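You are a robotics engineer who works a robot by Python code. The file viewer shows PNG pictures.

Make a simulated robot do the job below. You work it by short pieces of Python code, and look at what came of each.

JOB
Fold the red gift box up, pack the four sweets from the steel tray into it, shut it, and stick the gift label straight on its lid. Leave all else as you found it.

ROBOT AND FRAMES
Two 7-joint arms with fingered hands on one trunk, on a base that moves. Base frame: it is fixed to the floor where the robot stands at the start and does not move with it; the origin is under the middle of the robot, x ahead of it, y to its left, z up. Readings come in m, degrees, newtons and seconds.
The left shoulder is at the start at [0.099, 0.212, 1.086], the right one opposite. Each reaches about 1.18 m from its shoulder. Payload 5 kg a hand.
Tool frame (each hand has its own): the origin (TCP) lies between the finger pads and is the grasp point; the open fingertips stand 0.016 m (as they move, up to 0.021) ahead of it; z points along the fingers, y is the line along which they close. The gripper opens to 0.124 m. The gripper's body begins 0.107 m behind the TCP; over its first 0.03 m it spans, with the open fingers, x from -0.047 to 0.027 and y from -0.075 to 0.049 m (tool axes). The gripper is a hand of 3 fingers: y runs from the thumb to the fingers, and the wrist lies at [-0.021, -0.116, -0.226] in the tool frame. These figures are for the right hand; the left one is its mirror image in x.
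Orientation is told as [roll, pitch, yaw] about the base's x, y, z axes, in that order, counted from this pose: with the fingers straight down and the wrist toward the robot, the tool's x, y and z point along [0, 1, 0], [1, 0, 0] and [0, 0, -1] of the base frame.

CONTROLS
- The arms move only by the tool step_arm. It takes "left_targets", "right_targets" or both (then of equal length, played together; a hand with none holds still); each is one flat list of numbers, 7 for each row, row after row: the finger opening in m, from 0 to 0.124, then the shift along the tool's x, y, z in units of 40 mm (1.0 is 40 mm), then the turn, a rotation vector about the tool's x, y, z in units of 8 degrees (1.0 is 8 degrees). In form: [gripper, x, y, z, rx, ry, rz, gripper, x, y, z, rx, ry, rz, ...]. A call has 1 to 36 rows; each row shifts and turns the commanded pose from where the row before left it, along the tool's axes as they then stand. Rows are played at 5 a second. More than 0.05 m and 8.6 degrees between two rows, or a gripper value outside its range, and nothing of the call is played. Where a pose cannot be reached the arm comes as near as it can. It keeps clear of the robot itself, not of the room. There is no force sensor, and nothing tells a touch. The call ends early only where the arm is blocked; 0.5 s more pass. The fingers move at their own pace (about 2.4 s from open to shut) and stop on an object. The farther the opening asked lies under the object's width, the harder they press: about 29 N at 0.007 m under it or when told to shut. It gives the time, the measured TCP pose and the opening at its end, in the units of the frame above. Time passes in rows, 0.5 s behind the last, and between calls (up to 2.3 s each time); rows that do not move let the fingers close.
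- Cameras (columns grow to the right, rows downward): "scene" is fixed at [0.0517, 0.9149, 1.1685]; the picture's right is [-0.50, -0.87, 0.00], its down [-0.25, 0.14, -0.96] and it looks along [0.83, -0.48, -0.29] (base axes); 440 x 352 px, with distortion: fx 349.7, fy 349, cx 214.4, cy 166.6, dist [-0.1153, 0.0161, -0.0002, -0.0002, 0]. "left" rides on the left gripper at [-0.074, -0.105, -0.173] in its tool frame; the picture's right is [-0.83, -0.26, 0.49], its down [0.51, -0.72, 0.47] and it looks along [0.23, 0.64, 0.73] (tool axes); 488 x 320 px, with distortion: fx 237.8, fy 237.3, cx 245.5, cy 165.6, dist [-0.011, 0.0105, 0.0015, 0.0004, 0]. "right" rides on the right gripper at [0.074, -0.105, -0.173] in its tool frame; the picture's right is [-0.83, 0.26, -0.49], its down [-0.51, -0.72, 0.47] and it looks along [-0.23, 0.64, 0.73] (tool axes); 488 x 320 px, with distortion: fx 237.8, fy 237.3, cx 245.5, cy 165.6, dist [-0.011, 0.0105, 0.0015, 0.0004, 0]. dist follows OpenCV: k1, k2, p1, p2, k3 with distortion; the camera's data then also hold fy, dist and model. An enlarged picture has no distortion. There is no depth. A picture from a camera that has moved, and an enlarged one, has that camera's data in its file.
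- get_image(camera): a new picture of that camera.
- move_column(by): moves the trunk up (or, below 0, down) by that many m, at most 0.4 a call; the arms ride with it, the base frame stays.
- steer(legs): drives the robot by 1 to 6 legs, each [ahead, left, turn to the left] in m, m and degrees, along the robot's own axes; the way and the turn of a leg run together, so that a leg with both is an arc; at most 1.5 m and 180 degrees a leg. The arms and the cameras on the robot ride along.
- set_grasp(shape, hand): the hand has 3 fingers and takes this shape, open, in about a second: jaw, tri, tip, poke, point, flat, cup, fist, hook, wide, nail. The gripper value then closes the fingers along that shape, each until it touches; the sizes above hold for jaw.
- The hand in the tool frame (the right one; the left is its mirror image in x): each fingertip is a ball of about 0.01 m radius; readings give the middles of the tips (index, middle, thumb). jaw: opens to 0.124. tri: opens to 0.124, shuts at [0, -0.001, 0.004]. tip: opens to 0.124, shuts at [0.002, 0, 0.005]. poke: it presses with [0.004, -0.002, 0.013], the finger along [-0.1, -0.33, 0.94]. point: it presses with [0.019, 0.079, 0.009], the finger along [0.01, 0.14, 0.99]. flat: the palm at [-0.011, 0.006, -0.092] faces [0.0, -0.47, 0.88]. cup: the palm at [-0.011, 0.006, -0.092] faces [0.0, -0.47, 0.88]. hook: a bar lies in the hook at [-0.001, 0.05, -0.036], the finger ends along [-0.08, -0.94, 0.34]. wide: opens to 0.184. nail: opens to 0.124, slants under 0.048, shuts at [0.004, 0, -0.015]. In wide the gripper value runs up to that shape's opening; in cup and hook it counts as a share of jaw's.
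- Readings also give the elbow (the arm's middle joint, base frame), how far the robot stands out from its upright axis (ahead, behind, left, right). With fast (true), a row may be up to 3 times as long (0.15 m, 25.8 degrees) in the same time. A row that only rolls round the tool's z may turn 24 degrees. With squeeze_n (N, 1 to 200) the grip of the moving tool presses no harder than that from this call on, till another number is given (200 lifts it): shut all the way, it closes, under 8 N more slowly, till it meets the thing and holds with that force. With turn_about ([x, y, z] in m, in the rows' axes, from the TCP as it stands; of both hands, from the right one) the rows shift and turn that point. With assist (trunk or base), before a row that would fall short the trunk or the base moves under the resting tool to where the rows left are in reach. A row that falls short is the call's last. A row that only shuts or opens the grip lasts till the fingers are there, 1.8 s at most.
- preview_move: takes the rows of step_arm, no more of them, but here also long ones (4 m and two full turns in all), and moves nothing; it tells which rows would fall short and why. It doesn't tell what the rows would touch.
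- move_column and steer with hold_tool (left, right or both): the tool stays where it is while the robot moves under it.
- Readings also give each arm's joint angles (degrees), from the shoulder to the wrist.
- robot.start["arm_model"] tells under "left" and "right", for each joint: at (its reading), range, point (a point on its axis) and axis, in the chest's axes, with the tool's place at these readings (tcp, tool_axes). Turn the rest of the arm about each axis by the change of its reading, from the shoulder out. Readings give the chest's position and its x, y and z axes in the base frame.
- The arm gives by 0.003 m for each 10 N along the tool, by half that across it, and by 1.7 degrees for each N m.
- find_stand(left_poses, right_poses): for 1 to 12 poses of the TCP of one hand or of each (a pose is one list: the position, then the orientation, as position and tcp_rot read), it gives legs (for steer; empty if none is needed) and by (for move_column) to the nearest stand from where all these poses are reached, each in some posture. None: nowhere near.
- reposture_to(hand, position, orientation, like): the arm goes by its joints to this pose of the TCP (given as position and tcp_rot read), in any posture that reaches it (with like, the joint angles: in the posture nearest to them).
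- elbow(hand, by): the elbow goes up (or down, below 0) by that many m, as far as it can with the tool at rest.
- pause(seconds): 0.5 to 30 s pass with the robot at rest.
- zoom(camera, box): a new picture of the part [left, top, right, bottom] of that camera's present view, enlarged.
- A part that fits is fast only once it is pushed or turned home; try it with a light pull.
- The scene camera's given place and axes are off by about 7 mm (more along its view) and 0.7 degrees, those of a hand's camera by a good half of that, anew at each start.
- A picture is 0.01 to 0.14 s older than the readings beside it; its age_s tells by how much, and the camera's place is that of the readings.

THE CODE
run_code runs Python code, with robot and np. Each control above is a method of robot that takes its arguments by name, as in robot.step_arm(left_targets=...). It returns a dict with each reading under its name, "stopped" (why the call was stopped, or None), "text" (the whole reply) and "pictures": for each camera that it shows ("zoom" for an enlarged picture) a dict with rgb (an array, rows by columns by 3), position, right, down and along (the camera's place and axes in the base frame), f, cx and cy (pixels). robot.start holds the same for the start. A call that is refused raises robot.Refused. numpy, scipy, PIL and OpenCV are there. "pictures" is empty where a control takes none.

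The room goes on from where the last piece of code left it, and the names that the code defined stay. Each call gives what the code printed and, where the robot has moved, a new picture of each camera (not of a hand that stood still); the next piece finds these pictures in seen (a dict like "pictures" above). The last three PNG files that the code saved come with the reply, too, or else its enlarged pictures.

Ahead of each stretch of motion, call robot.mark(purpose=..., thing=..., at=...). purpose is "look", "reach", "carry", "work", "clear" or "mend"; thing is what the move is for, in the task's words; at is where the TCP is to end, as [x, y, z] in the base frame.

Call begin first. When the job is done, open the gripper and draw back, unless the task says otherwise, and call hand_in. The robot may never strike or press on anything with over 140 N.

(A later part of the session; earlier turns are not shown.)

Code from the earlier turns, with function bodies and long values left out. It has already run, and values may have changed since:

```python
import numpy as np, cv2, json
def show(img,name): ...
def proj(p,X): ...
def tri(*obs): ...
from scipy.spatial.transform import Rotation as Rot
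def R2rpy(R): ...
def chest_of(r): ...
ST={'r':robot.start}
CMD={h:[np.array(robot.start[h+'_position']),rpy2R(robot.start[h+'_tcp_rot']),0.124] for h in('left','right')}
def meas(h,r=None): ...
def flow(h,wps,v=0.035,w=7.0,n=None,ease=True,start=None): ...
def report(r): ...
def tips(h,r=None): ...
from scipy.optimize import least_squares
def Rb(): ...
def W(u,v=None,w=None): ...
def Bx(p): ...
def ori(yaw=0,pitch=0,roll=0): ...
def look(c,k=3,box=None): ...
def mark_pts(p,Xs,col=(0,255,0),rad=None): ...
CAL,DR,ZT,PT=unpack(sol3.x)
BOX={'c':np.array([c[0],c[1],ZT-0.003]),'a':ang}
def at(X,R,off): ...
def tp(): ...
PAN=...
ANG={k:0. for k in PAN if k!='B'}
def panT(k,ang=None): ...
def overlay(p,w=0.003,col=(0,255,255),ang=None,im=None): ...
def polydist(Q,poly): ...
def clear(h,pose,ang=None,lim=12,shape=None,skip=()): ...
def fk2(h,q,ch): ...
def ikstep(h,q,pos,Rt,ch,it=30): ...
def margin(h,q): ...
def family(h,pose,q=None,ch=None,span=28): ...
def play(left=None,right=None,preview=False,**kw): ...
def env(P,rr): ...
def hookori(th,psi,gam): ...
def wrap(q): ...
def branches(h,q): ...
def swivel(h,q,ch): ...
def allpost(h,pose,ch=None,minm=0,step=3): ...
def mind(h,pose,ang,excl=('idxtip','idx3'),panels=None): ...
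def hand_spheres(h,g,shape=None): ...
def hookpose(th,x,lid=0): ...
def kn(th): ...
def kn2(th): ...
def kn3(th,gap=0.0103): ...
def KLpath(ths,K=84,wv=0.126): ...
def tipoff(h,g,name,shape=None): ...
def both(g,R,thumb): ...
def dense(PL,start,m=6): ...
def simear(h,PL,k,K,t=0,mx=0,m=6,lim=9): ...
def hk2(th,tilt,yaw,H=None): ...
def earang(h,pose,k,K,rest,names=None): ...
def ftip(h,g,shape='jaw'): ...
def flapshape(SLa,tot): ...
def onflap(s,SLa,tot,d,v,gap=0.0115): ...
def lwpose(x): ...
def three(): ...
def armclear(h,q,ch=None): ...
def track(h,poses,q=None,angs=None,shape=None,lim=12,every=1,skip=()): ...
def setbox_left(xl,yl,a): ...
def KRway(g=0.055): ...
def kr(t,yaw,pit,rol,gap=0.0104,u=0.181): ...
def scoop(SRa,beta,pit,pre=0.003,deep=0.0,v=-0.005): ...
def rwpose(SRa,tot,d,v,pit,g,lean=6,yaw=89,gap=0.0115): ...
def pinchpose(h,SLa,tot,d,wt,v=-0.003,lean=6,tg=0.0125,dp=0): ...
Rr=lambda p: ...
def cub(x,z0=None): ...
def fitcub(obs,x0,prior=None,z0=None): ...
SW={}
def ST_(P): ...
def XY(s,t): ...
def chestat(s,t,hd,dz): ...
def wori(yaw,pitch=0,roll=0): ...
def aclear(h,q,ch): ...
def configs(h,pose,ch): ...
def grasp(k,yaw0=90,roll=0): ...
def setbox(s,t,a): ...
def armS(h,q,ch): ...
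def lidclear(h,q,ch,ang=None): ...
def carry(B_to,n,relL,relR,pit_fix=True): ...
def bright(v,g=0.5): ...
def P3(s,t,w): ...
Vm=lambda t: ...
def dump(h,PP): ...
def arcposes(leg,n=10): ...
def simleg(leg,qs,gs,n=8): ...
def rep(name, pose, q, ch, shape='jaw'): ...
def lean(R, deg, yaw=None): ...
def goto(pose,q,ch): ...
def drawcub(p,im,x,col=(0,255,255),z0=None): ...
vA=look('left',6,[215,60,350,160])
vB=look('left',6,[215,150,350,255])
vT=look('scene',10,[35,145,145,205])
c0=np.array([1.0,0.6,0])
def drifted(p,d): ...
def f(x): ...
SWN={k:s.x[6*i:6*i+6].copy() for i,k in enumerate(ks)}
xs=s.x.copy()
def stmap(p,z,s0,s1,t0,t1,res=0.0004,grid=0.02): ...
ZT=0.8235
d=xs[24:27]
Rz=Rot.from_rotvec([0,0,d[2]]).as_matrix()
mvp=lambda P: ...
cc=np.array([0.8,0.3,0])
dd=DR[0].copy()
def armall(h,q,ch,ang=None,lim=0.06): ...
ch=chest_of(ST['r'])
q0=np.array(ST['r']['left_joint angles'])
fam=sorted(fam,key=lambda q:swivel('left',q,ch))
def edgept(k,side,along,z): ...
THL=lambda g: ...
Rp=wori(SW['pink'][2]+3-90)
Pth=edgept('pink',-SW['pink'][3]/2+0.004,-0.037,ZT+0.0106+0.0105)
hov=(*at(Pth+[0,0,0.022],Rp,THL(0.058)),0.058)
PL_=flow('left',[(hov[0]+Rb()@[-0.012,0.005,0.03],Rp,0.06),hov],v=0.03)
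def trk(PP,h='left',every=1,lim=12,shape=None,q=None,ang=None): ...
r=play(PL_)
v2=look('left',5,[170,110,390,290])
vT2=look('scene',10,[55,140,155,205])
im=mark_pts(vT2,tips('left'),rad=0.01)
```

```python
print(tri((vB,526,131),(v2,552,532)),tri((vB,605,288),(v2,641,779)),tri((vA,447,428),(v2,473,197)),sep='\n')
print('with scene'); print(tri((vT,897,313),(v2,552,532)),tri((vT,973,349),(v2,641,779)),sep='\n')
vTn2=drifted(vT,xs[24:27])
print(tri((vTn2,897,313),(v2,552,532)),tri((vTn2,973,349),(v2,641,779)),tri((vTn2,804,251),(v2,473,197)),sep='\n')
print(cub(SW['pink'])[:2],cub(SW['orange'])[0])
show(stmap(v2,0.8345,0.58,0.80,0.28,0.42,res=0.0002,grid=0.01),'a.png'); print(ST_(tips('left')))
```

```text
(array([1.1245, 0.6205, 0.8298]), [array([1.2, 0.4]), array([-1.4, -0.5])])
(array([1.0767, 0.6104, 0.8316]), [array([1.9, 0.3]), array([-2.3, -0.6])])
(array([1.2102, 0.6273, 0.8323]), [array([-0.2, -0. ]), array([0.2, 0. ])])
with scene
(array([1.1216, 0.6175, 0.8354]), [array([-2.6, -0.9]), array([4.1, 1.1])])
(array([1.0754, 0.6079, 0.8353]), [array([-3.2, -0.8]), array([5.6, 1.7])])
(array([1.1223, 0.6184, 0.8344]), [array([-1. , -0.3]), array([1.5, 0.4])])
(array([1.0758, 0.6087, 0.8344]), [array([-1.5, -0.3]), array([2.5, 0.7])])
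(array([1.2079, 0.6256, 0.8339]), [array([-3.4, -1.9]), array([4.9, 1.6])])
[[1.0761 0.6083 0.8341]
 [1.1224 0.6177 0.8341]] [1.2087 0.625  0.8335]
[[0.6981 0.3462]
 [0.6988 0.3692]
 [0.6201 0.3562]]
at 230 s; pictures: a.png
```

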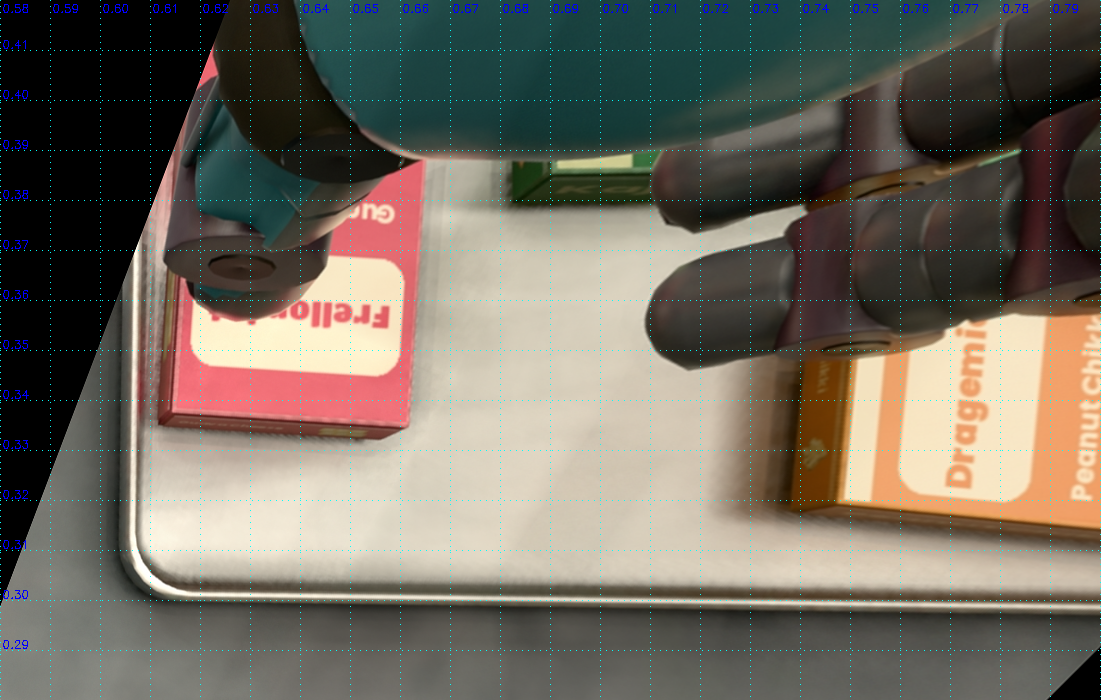

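```python
ES=np.array([0.966,0.258,0]); ET=np.array([-0.258,0.966,0]); EZ=np.array([0,0,1.])
p0=CMD['left'][0].copy(); R0_=CMD['left'][1].copy()
pa=p0-0.0258*EZ-0.001*ES; pb=pa+0.018*ES
robot.mark(purpose='work',thing='pink sweet',at=[float(x) for x in pb])
PL_=[(p0-0.012*EZ-0.001*ES,R0_,0.058),(p0-0.022*EZ-0.001*ES,R0_,0.058),(pa,R0_,0.058),(pa+0.002*ES,R0_,0.058),(pa+0.008*ES,R0_,0.058),(pa+0.014*ES,R0_,0.058),(pb,R0_,0.058)]
r=play(PL_); print(r['left_fingertips'],ST_(tips('left')),tips('left')[:,2])
v3=look('left',4,[150,110,390,320]); show(stmap(v3,0.833,0.58,0.80,0.28,0.47,res=0.0002,grid=0.01),'a.png')
vT3=look('scene',10,[55,140,155,205]); im=mark_pts(vT3,tips('left'),rad=0.01)
show(im,'b.png')
```

```text
t=232.1 stopped: None
  left [1.1304 0.6422 0.8511] rot [-0.1, 1.1, 14.3] w 0.0624 err mm [-0.8 -1.   6.7] deg 1.1 elbow [0.6266, 0.4306, 1.0876] q [83.4, 54.3, -67.3, 104.8, 77.4, -54.6, -11.3]
  right [1.3294 0.3247 0.9533] rot [-0.4, -35.6, 134.2] w 0.058 err mm [-0.8 -0.3 -0.1] deg 0.1 elbow [1.5871, -0.2216, 0.8991] q [16.1, 43.9, 0.6, 139.6, 84.8, -50.8, -33.8]
[[-0.0089, 0.0383, 0.005], [0.0141, 0.0387, 0.0049], [-0.0003, -0.045, 0.0045]] [[0.7129 0.3457]
 [0.7135 0.3687]
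 [0.6297 0.3552]] [0.8454 0.8454 0.8475]
at 232 s; pictures: scene, left, a.png, b.png
```

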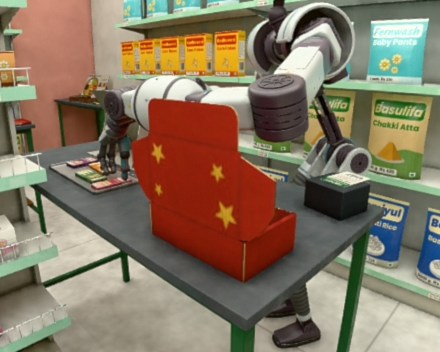

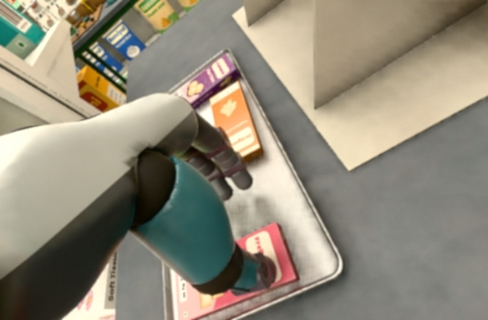

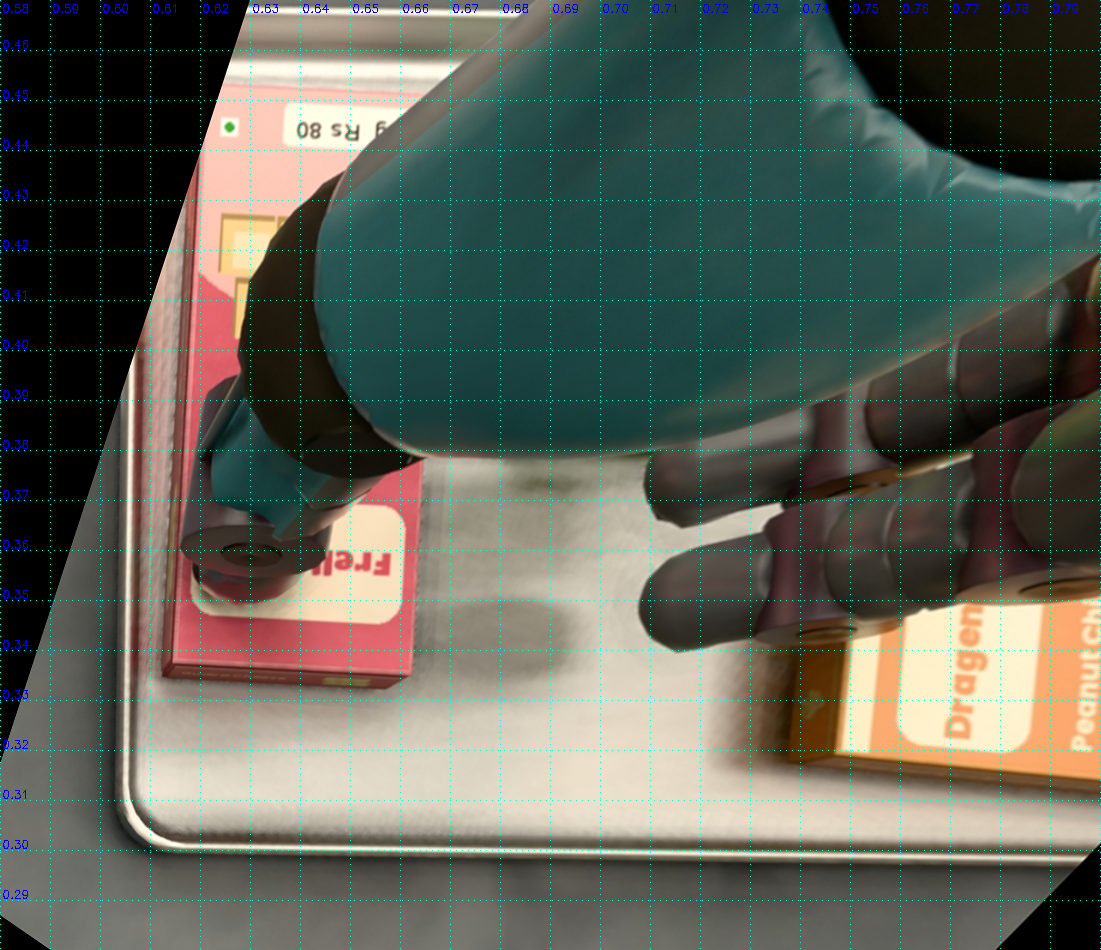

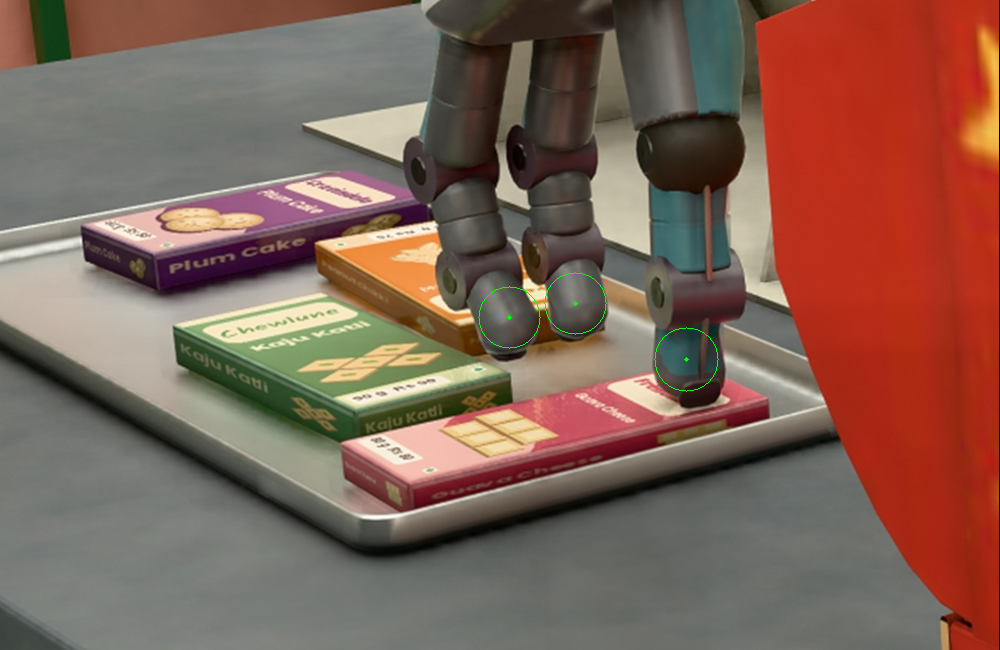

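```python
pc=pb-0.0238*ES+0.0038*EZ   # nail in the gap, ball on the top edge
pd=pc+0.020*ES
robot.mark(purpose='mend',thing='pink sweet',at=[float(x) for x in pd])
PL_=[(pb+0.010*EZ-0.004*ES,R0_,0.058),(pb+0.012*EZ-0.016*ES,R0_,0.058),(pc+0.006*EZ,R0_,0.058),(pc+0.002*EZ,R0_,0.058),(pc,R0_,0.058)]
r=play(PL_); print(r['left_fingertips'],ST_(tips('left')),tips('left')[:,2])
v3=look('left',4,[150,110,390,320]); show(stmap(v3,0.8345,0.58,0.72,0.29,0.42,res=0.00015,grid=0.01),'a.png')
vT3=look('scene',14,[95,165,150,205]); im=mark_pts(vT3,tips('left'),rad=0.01)
show(im,'b.png')
```

```text
t=233.5 stopped: None
  left [1.1101 0.6376 0.8479] rot [-0.3, -0.2, 14.3] w 0.0571 err mm [ 1.9  0.5 -0.3] deg 0.4 elbow [0.6024, 0.4171, 1.0958] q [81.6, 57.3, -66.3, 106.6, 78.7, -52.5, -13.0]
  right [1.3313 0.3265 0.9524] rot [-0.4, -35.7, 134.0] w 0.058 err mm [ 1.1  1.5 -1. ] deg 0.1 elbow [1.5871, -0.2216, 0.8991] q [16.2, 43.9, 0.6, 139.6, 84.8, -50.8, -33.8]
[[-0.0089, 0.0383, 0.005], [0.0141, 0.0387, 0.0049], [-0.0006, -0.0397, 0.004]] [[0.6922 0.3465]
 [0.6929 0.3695]
 [0.6143 0.3557]] [0.8431 0.8431 0.8438]
at 234 s; pictures: scene, left, a.png, b.png
```

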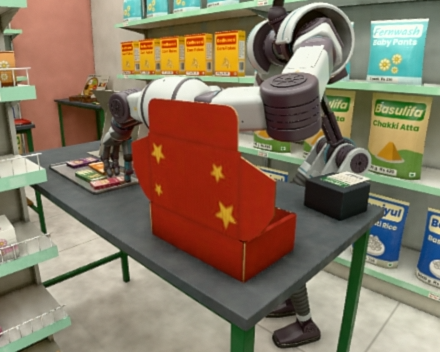

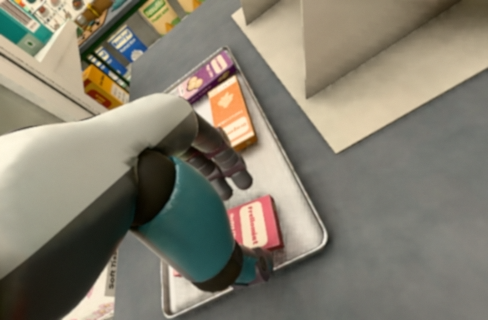

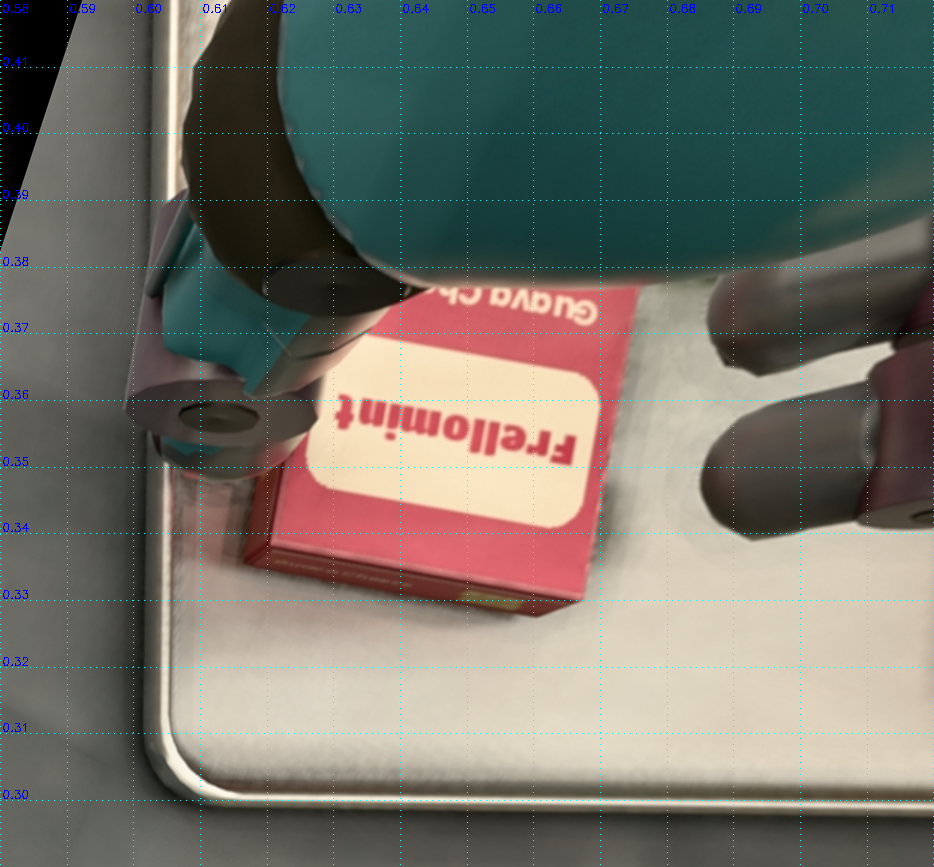

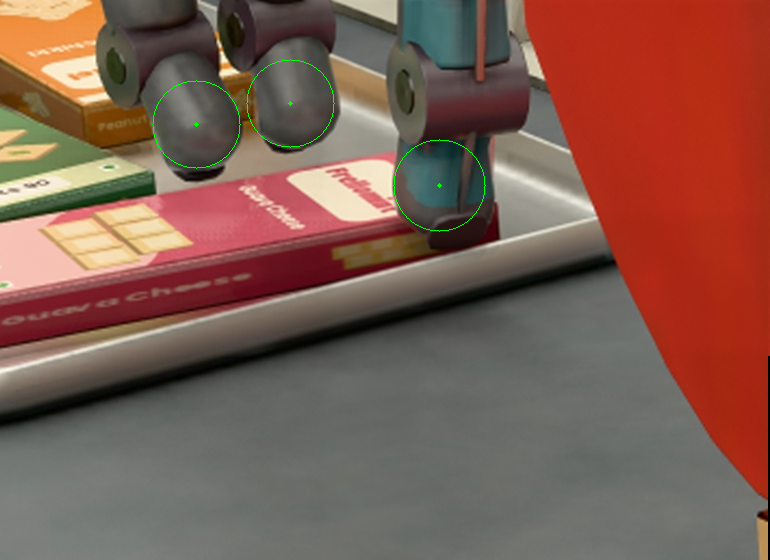

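```python
pg=pc+0.0045*ES-0.0075*EZ
robot.mark(purpose='reach',thing='pink sweet',at=[float(x) for x in pg])
PL_=[(pc+0.003*ES-0.0008*EZ,R0_,0.058),(pc+0.006*ES-0.002*EZ,R0_,0.058),(pc+0.0055*ES-0.005*EZ,R0_,0.058),(pg,R0_,0.058),(pg,R0_,0.058)]
r=play(PL_); print(r['left_fingertips'],ST_(tips('left')),tips('left')[:,2])
v3=look('left',4,[150,110,390,320]); show(stmap(v3,0.8345,0.58,0.72,0.29,0.42,res=0.00015,grid=0.01),'a.png')
vT3=look('scene',14,[85,165,150,205]); im=mark_pts(vT3,tips('left'),rad=0.01)
show(im,'b.png')
```

```text
t=235.0 stopped: None
  left [1.1153 0.6384 0.8414] rot [-0.1, 0.0, 14.2] w 0.0572 err mm [2.8 0.1 0.7] deg 0.3 elbow [0.6076, 0.4139, 1.09] q [81.2, 56.5, -66.5, 106.1, 78.1, -52.3, -12.9]
  right [1.3314 0.3265 0.9522] rot [-0.4, -35.7, 134.0] w 0.058 err mm [ 1.2  1.5 -1.2] deg 0.1 elbow [1.5859, -0.2236, 0.901] q [16.2, 43.9, 0.6, 139.6, 84.8, -50.8, -33.8]
[[-0.0089, 0.0383, 0.005], [0.0141, 0.0387, 0.0049], [0.0006, -0.0387, 0.0035]] [[0.6974 0.3458]
 [0.6981 0.3688]
 [0.6205 0.3564]] [0.8364 0.8365 0.8379]
at 235 s; pictures: scene, left, a.png, b.png
```

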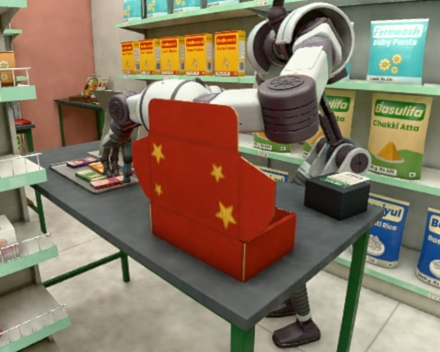

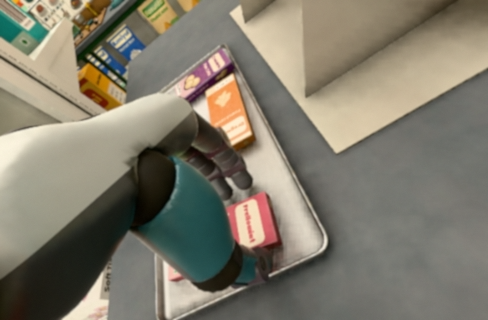

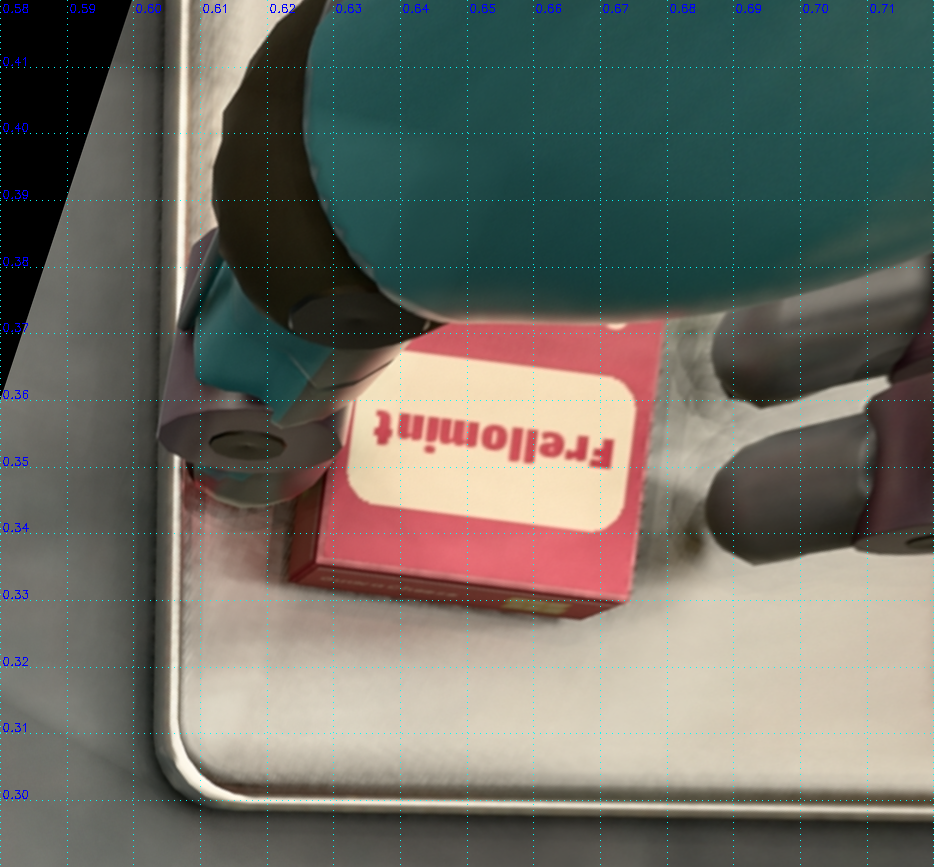

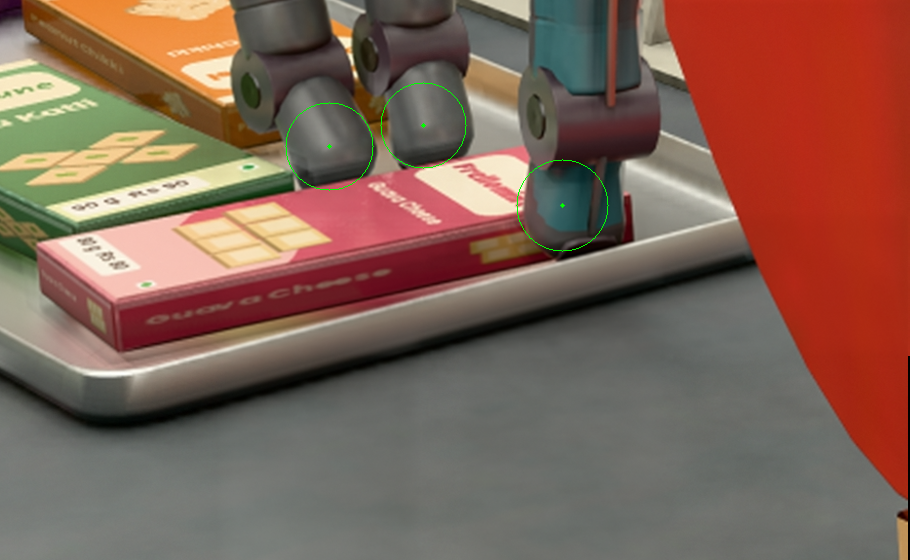

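```python
pg2=pg-0.0015*EZ
PL_=[(pg2,R0_,0.05),(pg2,R0_,0.03)]
r=play(PL_,squeeze_n=15); print(r['left_fingertips'],ST_(tips('left')),tips('left')[:,2])
v3=look('left',4,[150,110,390,320]); show(v3['rgb'],'a.png')
vT3=look('scene',14,[85,165,150,205]); show(vT3['rgb'],'b.png')
```

```text
t=236.1 stopped: None
  left [1.1147 0.6381 0.8403] rot [-0.2, 0.0, 14.3] w 0.0464 err mm [ 2.2 -0.2  1.1] deg 0.2 elbow [0.6079, 0.416, 1.0922] q [81.3, 56.5, -67.4, 105.7, 78.1, -51.6, -13.0]
  right [1.3314 0.3264 0.9522] rot [-0.4, -35.7, 134.0] w 0.058 err mm [ 1.2  1.4 -1.2] deg 0.1 elbow [1.586, -0.2259, 0.906] q [15.8, 43.7, 0.5, 139.3, 84.8, -50.7, -34.3]
[[-0.0088, 0.0314, 0.0049], [0.0161, 0.034, 0.0041], [-0.0007, -0.0294, 0.0029]] [[0.6899 0.3459]
 [0.6927 0.3708]
 [0.6292 0.3547]] [0.8354 0.8361 0.8374]
at 236 s; pictures: scene, left, a.png, b.png
```

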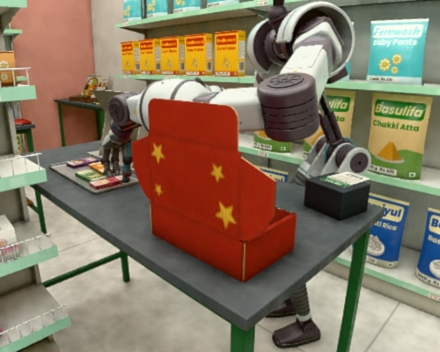

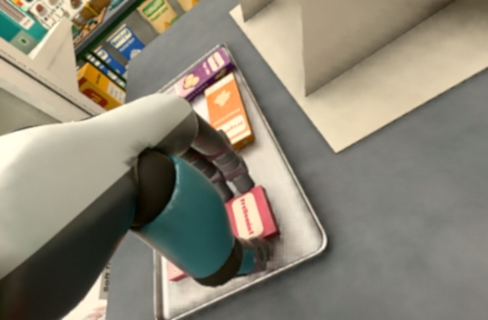

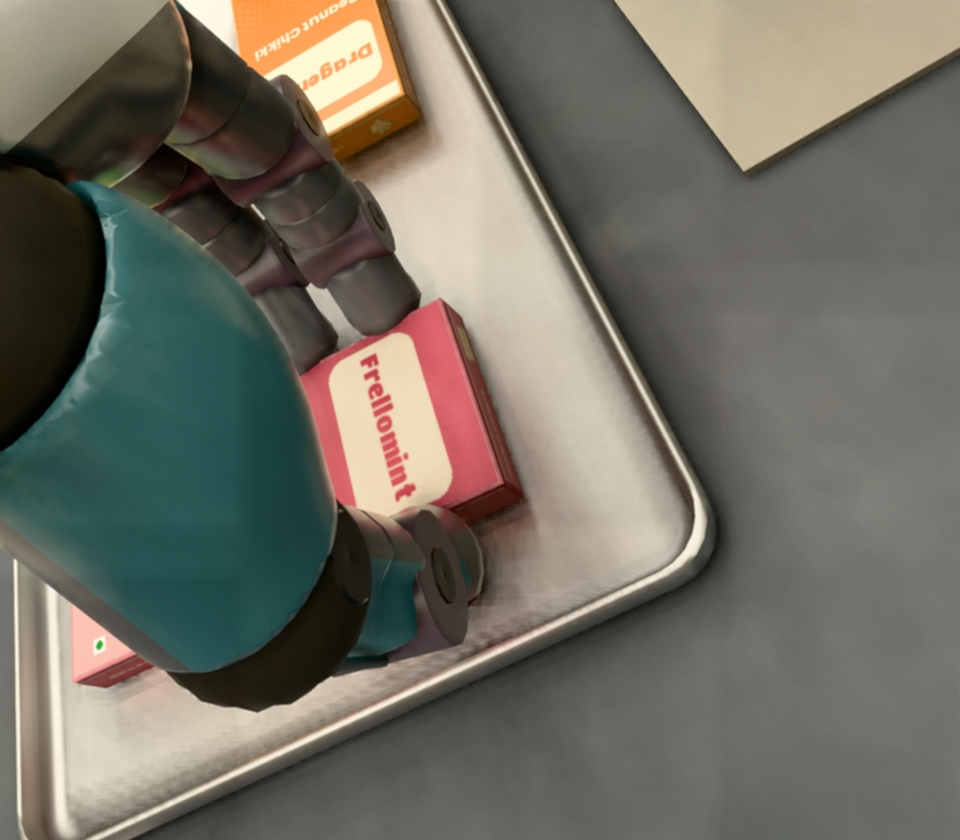

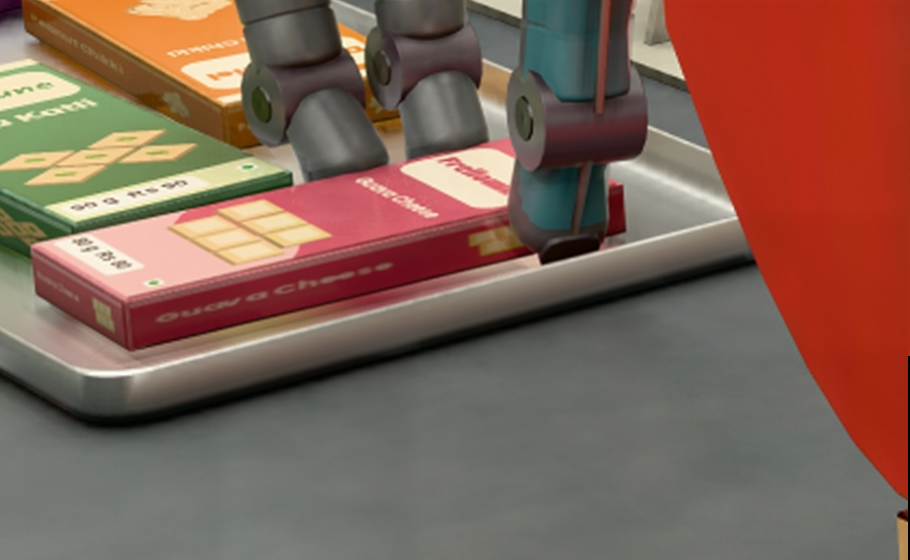

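```python
robot.mark(purpose='carry',thing='pink sweet',at=[float(x) for x in W(-0.041,-0.035,0.02)])
PL_=[(pg2+z*EZ,R0_,0.03) for z in (0.004,0.012,0.024,0.036)]
r=play(PL_); print(r['left_fingertips'])
v3=look('left',4,[150,110,390,320]); show(v3['rgb'],'a.png')
vT3=look('scene',14,[85,150,150,205]); show(vT3['rgb'],'b.png')
```

```text
t=237.3 stopped: None
  left [1.1127 0.6378 0.8751] rot [-0.2, -0.1, 14.3] w 0.0453 err mm [ 0.2 -0.5 -0.1] deg 0.3 elbow [0.6059, 0.4212, 1.1056] q [83.1, 57.2, -65.8, 107.4, 79.5, -54.4, -12.0]
  right [1.3314 0.3264 0.9521] rot [-0.4, -35.7, 134.2] w 0.058 err mm [ 1.2  1.4 -1.3] deg 0.1 elbow [1.586, -0.2259, 0.906] q [15.8, 43.7, 0.5, 139.3, 84.8, -50.7, -34.3]
[[-0.0088, 0.0314, 0.0049], [0.0145, 0.0339, 0.0048], [0.0003, -0.0316, 0.0031]]
at 237 s; pictures: scene, left, a.png, b.png
```

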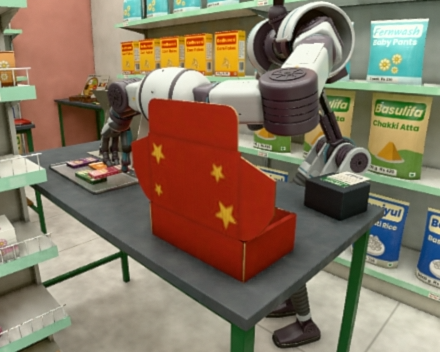

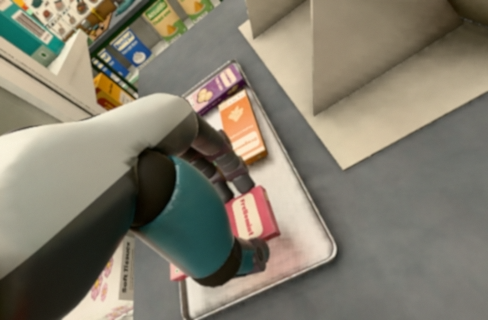

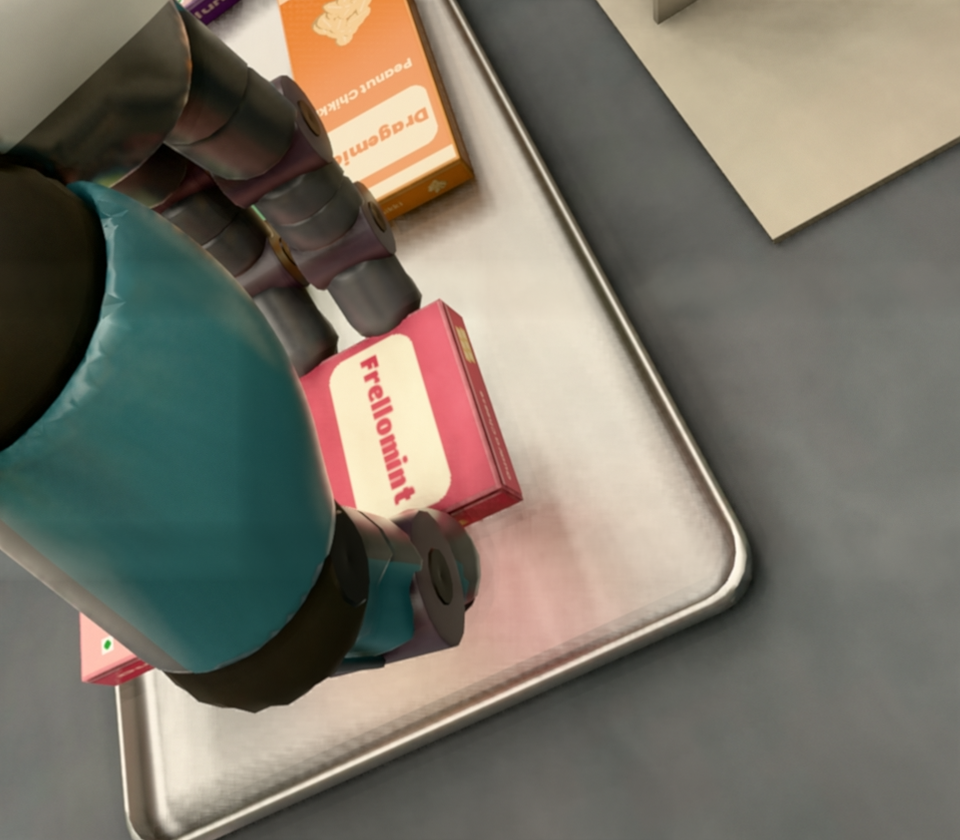

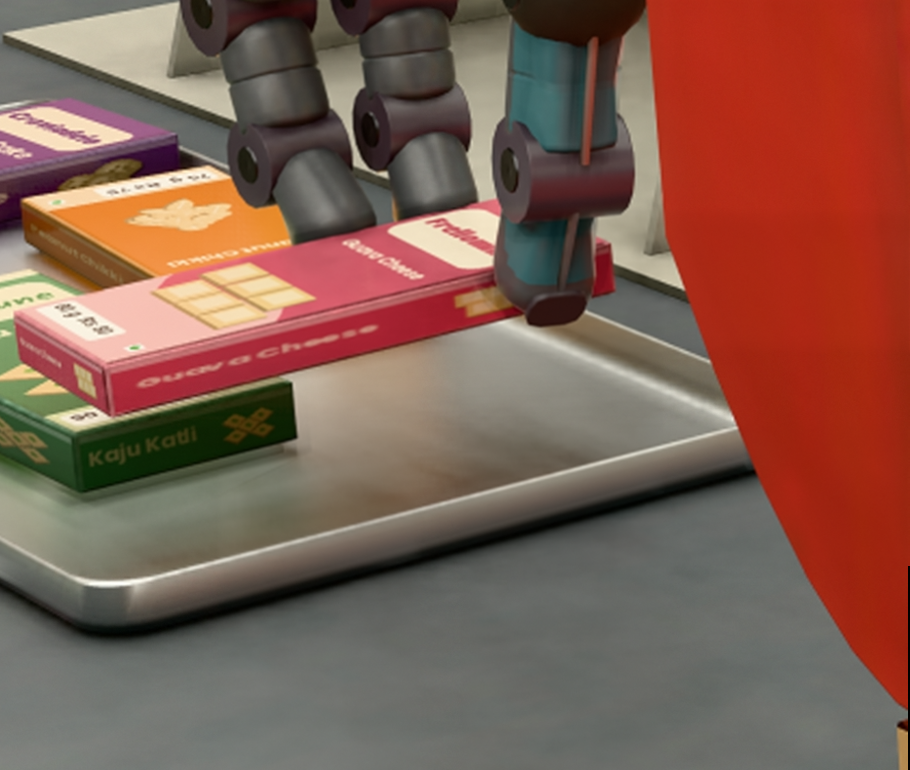

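```python
def corners(dim):
    return np.array([[a*dim[0]/2,b*dim[1]/2,dim[2]*t] for t in(1,0) for a,b in((-1,-1),(1,-1),(1,1),(-1,1))])
def fit6(obs,dim,C0,a0):
    K_=corners(dim)
    def f(x):
        R=Rot.from_euler('xyz',x[3:],degrees=True).as_matrix(); P=K_@R.T+x[:3]
        return np.r_[np.ravel([proj(v,P[i])-[a,b] for v,i,a,b in obs]),x[3:5]/3]
    s=least_squares(f,np.r_[C0,0,0,a0],x_scale=[.001]*3+[1]*3); print('fit',s.x,np.round(f(s.x),1))
    return s.x[:3],Rot.from_euler('xyz',s.x[3:],degrees=True).as_matrix()
C_,Ro=fit6([(v3,1,440,301),(v3,0,504,488),(v3,4,522,498),(v3,3,83,682),(v3,7,110,686),(vT3,2,16,309),(vT3,3,105,368),(vT3,7,109,416),(vT3,6,19,355)],SW['pink'][3:],[1.105,0.67,0.858],10)
pm,Rm=meas('left'); HELD=(Rm.T@(C_-pm),Rm.T@Ro); print(HELD[0])
def placepose(u,v,w,yaw=0,tilt=0):
    Rt=Rb()@Rot.from_euler('z',yaw,degrees=True).as_matrix()@Rot.from_euler('x',tilt,degrees=True).as_matrix(); R=Rt@HELD[1].T; return W(u,v,w)-R@HELD[0],R
pP,RP=placepose(-0.041,0.003,0.004,0,-1)
print(Bx(pP),R2rpy(RP),R2rpy(Rm))
for g in (0.046,0.056): print(clear('left',(pP,RP,g),lim=15))
```

```text
fit [ 1.1062  0.672   0.8578 -1.8946 -1.0819 11.3255] [ 0.2 -0.6 -1.6  0.7  1.5  2.4  2.6  1.   7.6  0.6 -4.8 -0.4 -1.3 -3.7  0.9 -3.  -1.6  0.8 -0.6 -0.4]
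[0.0348 0.0022 0.0171]
[-0.0411 -0.0321  0.0207] [ 0.7496  0.9339 18.872 ] [-0.2 -0.1 14.3]
{'table': (6, 'idxtip'), 'B': (3, 'idxtip'), 'FL': (13, 'th1'), 'PL': (9, 'th1'), 'IL': (7, 'th1')}
{'table': (6, 'idxtip'), 'B': (3, 'idxtip'), 'FL': (10, 'th1'), 'SL': (14, 'th1'), 'PL': (6, 'th1'), 'IL': (5, 'th1')}
at 237 s; pictures: none, as the robot has not moved
```

```python
def itemclear(pose,dim,held,lim=0.02):
    K_=corners(dim); E=[]
    for a,b in [(0,1),(1,2),(2,3),(3,0),(4,5),(5,6),(6,7),(7,4)]: E+=list(np.linspace(K_[a],K_[b],8))
    P=(np.array(E)@held[1].T+held[0])@pose[1].T+pose[0]; Pb=Bx(P); o={}
    for k in('F','K','Lid','DL','DR','SL','SR','IL','IR','PL','PR','B'):
        T=panT(k); Q=(Pb-T[:3,3])@T[:3,:3]-[0,0,0.0015]; m=polydist(Q,PAN[k][3]).min()-0.0015
        if m<lim: o[k]=round(m*1000)
    return o
PL_=flow('left',[(P3(0.58,0.358,0.105),None,0.03),(P3(0.42,0.365,0.127),None,0.03),(W(0.06,-0.037,0.127),RP,0.03),(W(-0.025,-0.033,0.10),RP,0.03),(pP+0.035*EZ,RP,0.03)],v=0.04)
trk(PL_); print([itemclear(p,SW['pink'][3:],HELD) for p in PL_]); r=play(PL_,preview=True)
```

```text
0 [0.641 0.356 0.069] 0.03  [ 83  59 -65 109  81 -55 -12] 35 arm {} {}
1 [0.609 0.357 0.092] 0.03  [ 84  64 -64 112  84 -56 -14] 32 arm {} {}
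2 [0.575 0.358 0.106] 0.03  [ 83  68 -63 114  87 -55 -16] 30 arm {} {}
3 [0.539 0.359 0.114] 0.03  [ 82  72 -62 115  91 -55 -19] 28 arm {} {}
4 [0.501 0.361 0.121] 0.03  [ 81  77 -61 116  95 -53 -23] 27 arm {} {}
5 [0.462 0.363 0.125] 0.03  [ 80  82 -61 117  99 -52 -28] 26 arm {} {}
6 [0.423 0.365 0.127] 0.03  [ 78  87 -61 117 104 -51 -34] 26 arm {} {}
7 [0.385 0.367 0.127] 0.03  [ 77  92 -61 117 108 -49 -39] 26 arm {} {}
8 [0.346 0.368 0.127] 0.03  [ 76  96 -63 117 112 -47 -44] 26 arm {} {}
9 [0.308 0.37  0.127] 0.03  [ 76 100 -65 116 117 -46 -50] 27 arm {} {}
10 [0.27  0.372 0.127] 0.03  [ 76 104 -67 115 122 -46 -55] 28 arm {} {}
11 [0.232 0.374 0.127] 0.03  [ 77 107 -69 114 126 -46 -61] 30 arm {} {}
12 [0.19  0.375 0.12 ] 0.03  [ 78 109 -73 111 130 -47 -69] 32 arm {} {}
13 [0.155 0.376 0.105] 0.03  [ 79 110 -77 109 134 -47 -75] 30 arm {} {}
14 [0.137 0.377 0.077] 0.03  [ 79 110 -81 107 136 -46 -80] 28 arm {} {}
15 [0.133 0.377 0.056] 0.03  [ 79 108 -83 105 136 -45 -82] 27 arm {} {}
[{}, {}, {}, {}, {}, {}, {}, {}, {}, {}, {}, {'Lid': 20}, {'Lid': 18}, {'K': 18, 'Lid': 16}, {'K': 15, 'Lid': 16}, {'K': 15}]
16 rows; every row is in reach
left fingertips at the last pose, as now bent (base frame): [[0.636, 0.526, 0.869], [0.63, 0.549, 0.87], [0.573, 0.514, 0.872]]
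at 237 s; pictures: scene
```

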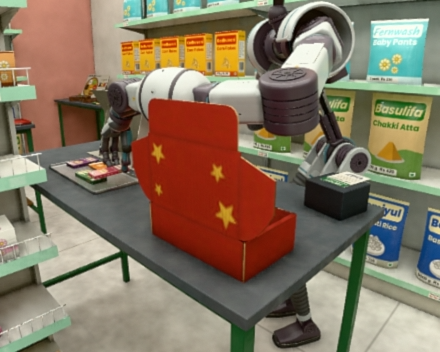

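```python
r=play(PL_); print(r['left_fingertips'])
v4=look('left',3); im=overlay(v4); show(im,'a.png')
vs=look('scene',3); show(overlay(vs),'b.png'); print(Bx(meas('left')[0]))
```

```text
t=241.0 stopped: None
  left [0.6024 0.5233 0.8759] rot [0.7, 0.9, 18.6] w 0.0448 err mm [ 1.2 -0.2  1.1] deg 0.3 elbow [0.4177, 0.1259, 1.3206] q [79.8, 108.4, -83.3, 105.6, 135.6, -45.2, -81.3]
  right [1.3312 0.3267 0.9523] rot [-0.4, -35.6, 134.0] w 0.058 err mm [ 1.   1.7 -1.1] deg 0.1 elbow [1.586, -0.2259, 0.906] q [15.8, 43.7, 0.5, 139.3, 84.8, -50.7, -34.3]
[[-0.0077, 0.0324, 0.0032], [0.0145, 0.0339, 0.0048], [0.0003, -0.0316, 0.0031]]
[-0.04   -0.0327  0.0568]
at 241 s; pictures: scene, left, a.png, b.png
```

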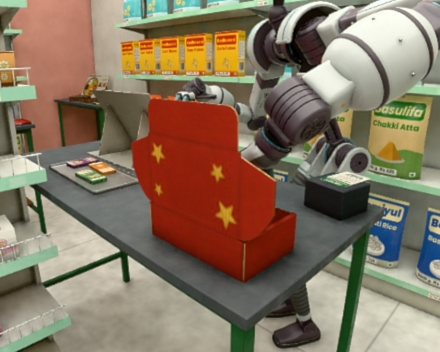

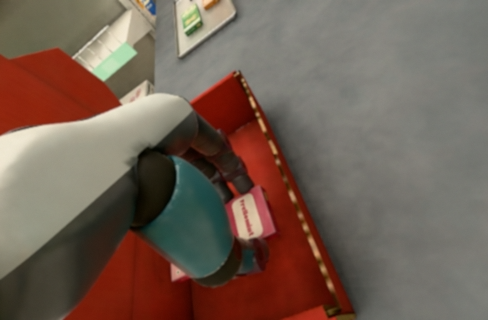

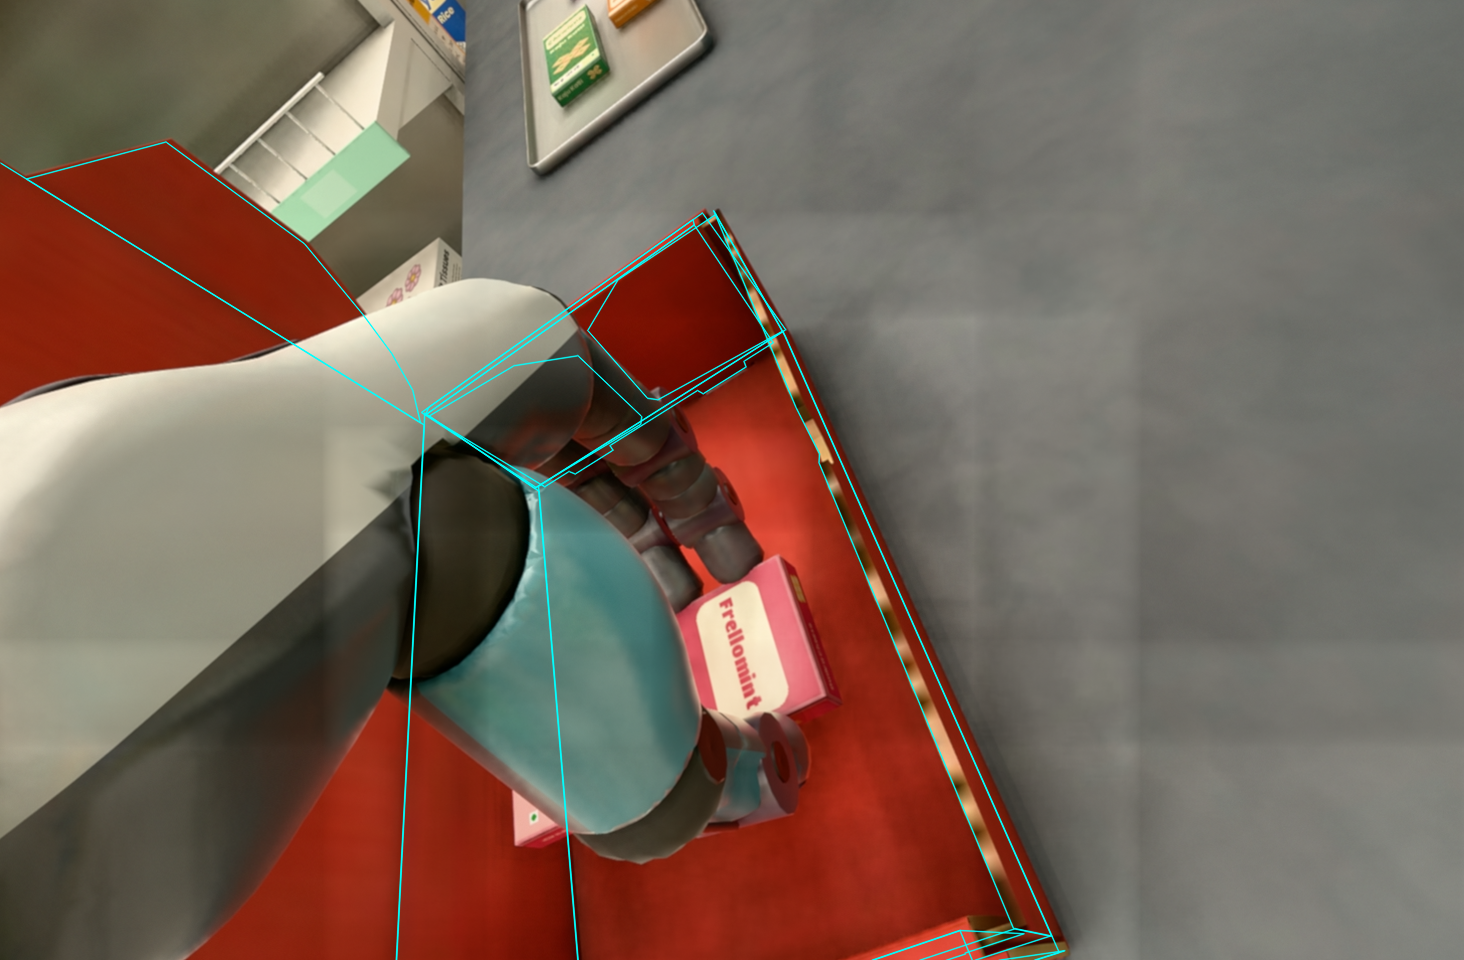

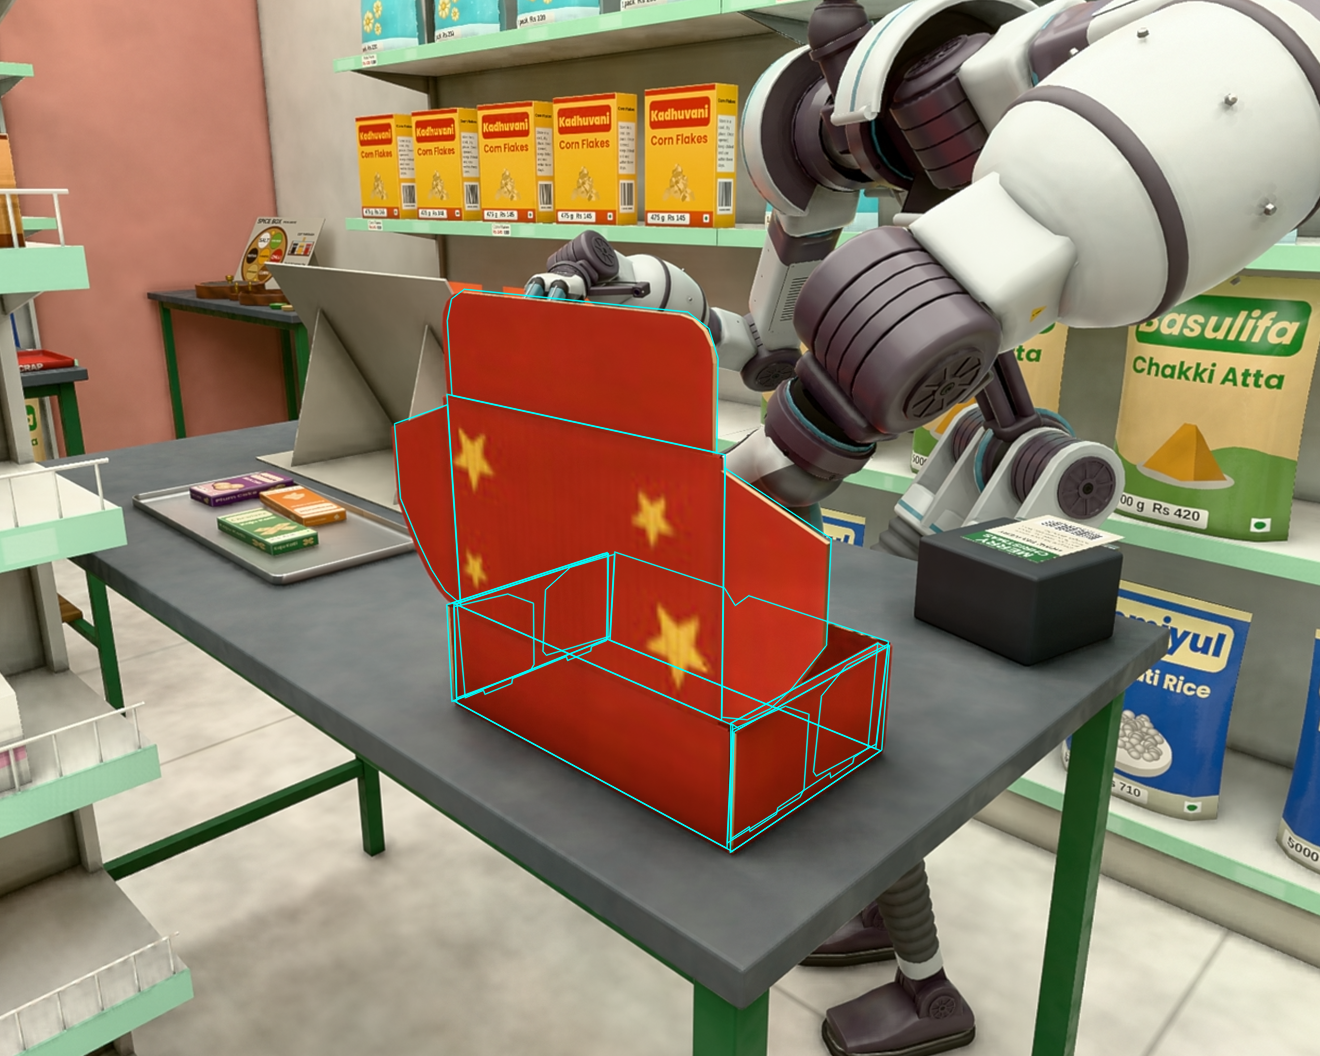

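```python
EU,EV=Rb()[:,0],Rb()[:,1]
pP2=pP+0.001*EU-0.001*EZ
robot.mark(purpose='carry',thing='pink sweet',at=[float(x) for x in pP2])
PL_=[(pP2+z*EZ,RP,0.03) for z in (0.024,0.012,0.004,0.0)]
r=play(PL_); print(Bx(meas('left')[0]),r['left_fingertips'])
r=play([(pP2,RP,0.056)]); print(r['left_fingertips'])
v4=look('left',3); show(overlay(v4),'a.png')
Rq=lean(wori(SW['purple'][2]-90),4)
gq=0.064
Pq=edgept('purple',-0.003,0.0125,ZT+0.0175)
hov=(Pq+0.026*EZ,Rq,gq)
PL_=flow('left',[(pP2+0.06*EZ,RP,0.056),(W(-0.005,-0.035,0.115),None,0.056),(W(0.09,-0.038,0.122),None,0.058),(P3(0.6,0.365,0.11),Rq,0.062),(hov[0]-0.06*ES+0.035*EZ,Rq,gq),hov],v=0.045)
trk(PL_,every=2); r=play(PL_,preview=True)
```

```text
t=242.1 stopped: None
  left [0.6048 0.5249 0.8402] rot [0.6, 1.1, 18.7] w 0.0448 err mm [2.6 1.1 1.4] deg 0.3 elbow [0.4172, 0.1436, 1.311] q [79.3, 106.0, -86.5, 104.0, 136.6, -42.2, -84.2]
  right [1.3313 0.3266 0.9522] rot [-0.4, -35.6, 134.0] w 0.058 err mm [ 1.1  1.6 -1.2] deg 0.1 elbow [1.5806, -0.229, 0.9033] q [15.8, 43.7, 0.5, 139.3, 84.8, -50.7, -34.3]
[-0.0373 -0.0318  0.0211] [[-0.0077, 0.0324, 0.0032], [0.0145, 0.0339, 0.0048], [0.0003, -0.0316, 0.0031]]
t=243.3 stopped: None
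  left [0.6048 0.5248 0.8402] rot [0.7, 1.0, 18.7] w 0.0557 err mm [2.6 1.  1.4] deg 0.2 elbow [0.4167, 0.1418, 1.3131] q [79.4, 106.0, -86.5, 104.0, 136.7, -42.2, -84.2]
  right [1.3314 0.3264 0.9522] rot [-0.4, -35.6, 134.0] w 0.058 err mm [ 1.2  1.4 -1.2] deg 0.1 elbow [1.5858, -0.2236, 0.9025] q [15.8, 43.7, 0.5, 139.3, 84.8, -50.7, -34.3]
[[-0.0076, 0.0393, 0.0036], [0.0161, 0.0383, 0.0043], [0.0, -0.0365, 0.0027]]
0 [0.134 0.377 0.044] 0.056  [ 80 108 -85 105 136 -44 -82] 27 arm {} {}
2 [0.169 0.375 0.115] 0.056  [ 79 110 -76 110 132 -48 -72] 32 arm {} {}
4 [0.256 0.373 0.122] 0.058  [ 76 105 -68 115 122 -45 -57] 29 arm {} {}
6 [0.344 0.371 0.121] 0.059  [ 74  97 -62 118 110 -45 -41] 25 arm {} {}
8 [0.432 0.369 0.118] 0.06  [ 75  86 -58 119  96 -48 -26] 24 arm {} {}
10 [0.519 0.366 0.114] 0.061  [ 78  75 -58 118  85 -53 -15] 26 arm {} {}
12 [0.607 0.365 0.11 ] 0.062  [ 81  64 -59 114  77 -58  -8] 29 arm {} {}
14 [0.696 0.365 0.104] 0.063  [ 84  53 -61 108  71 -61  -4] 35 arm {} {}
16 [0.785 0.365 0.096] 0.063  [ 87  42 -63 100  67 -62  -2] 44 arm {} {'sign': (29, 'cam')}
18 [0.868 0.366 0.082] 0.064  [ 89  32 -65  90  65 -62  -3] 53 arm {} {'sign': (30, 'cam')}
20 [0.925 0.366 0.048] 0.064  [ 90  25 -67  80  63 -59  -4] 48 arm {'sign': 43} {}
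21 rows; every row is in reach
left fingertips at the last pose, as now bent (base frame): [[1.411, 0.721, 0.863], [1.404, 0.744, 0.863], [1.336, 0.705, 0.864]]
at 243 s; pictures: scene, left, a.png
```

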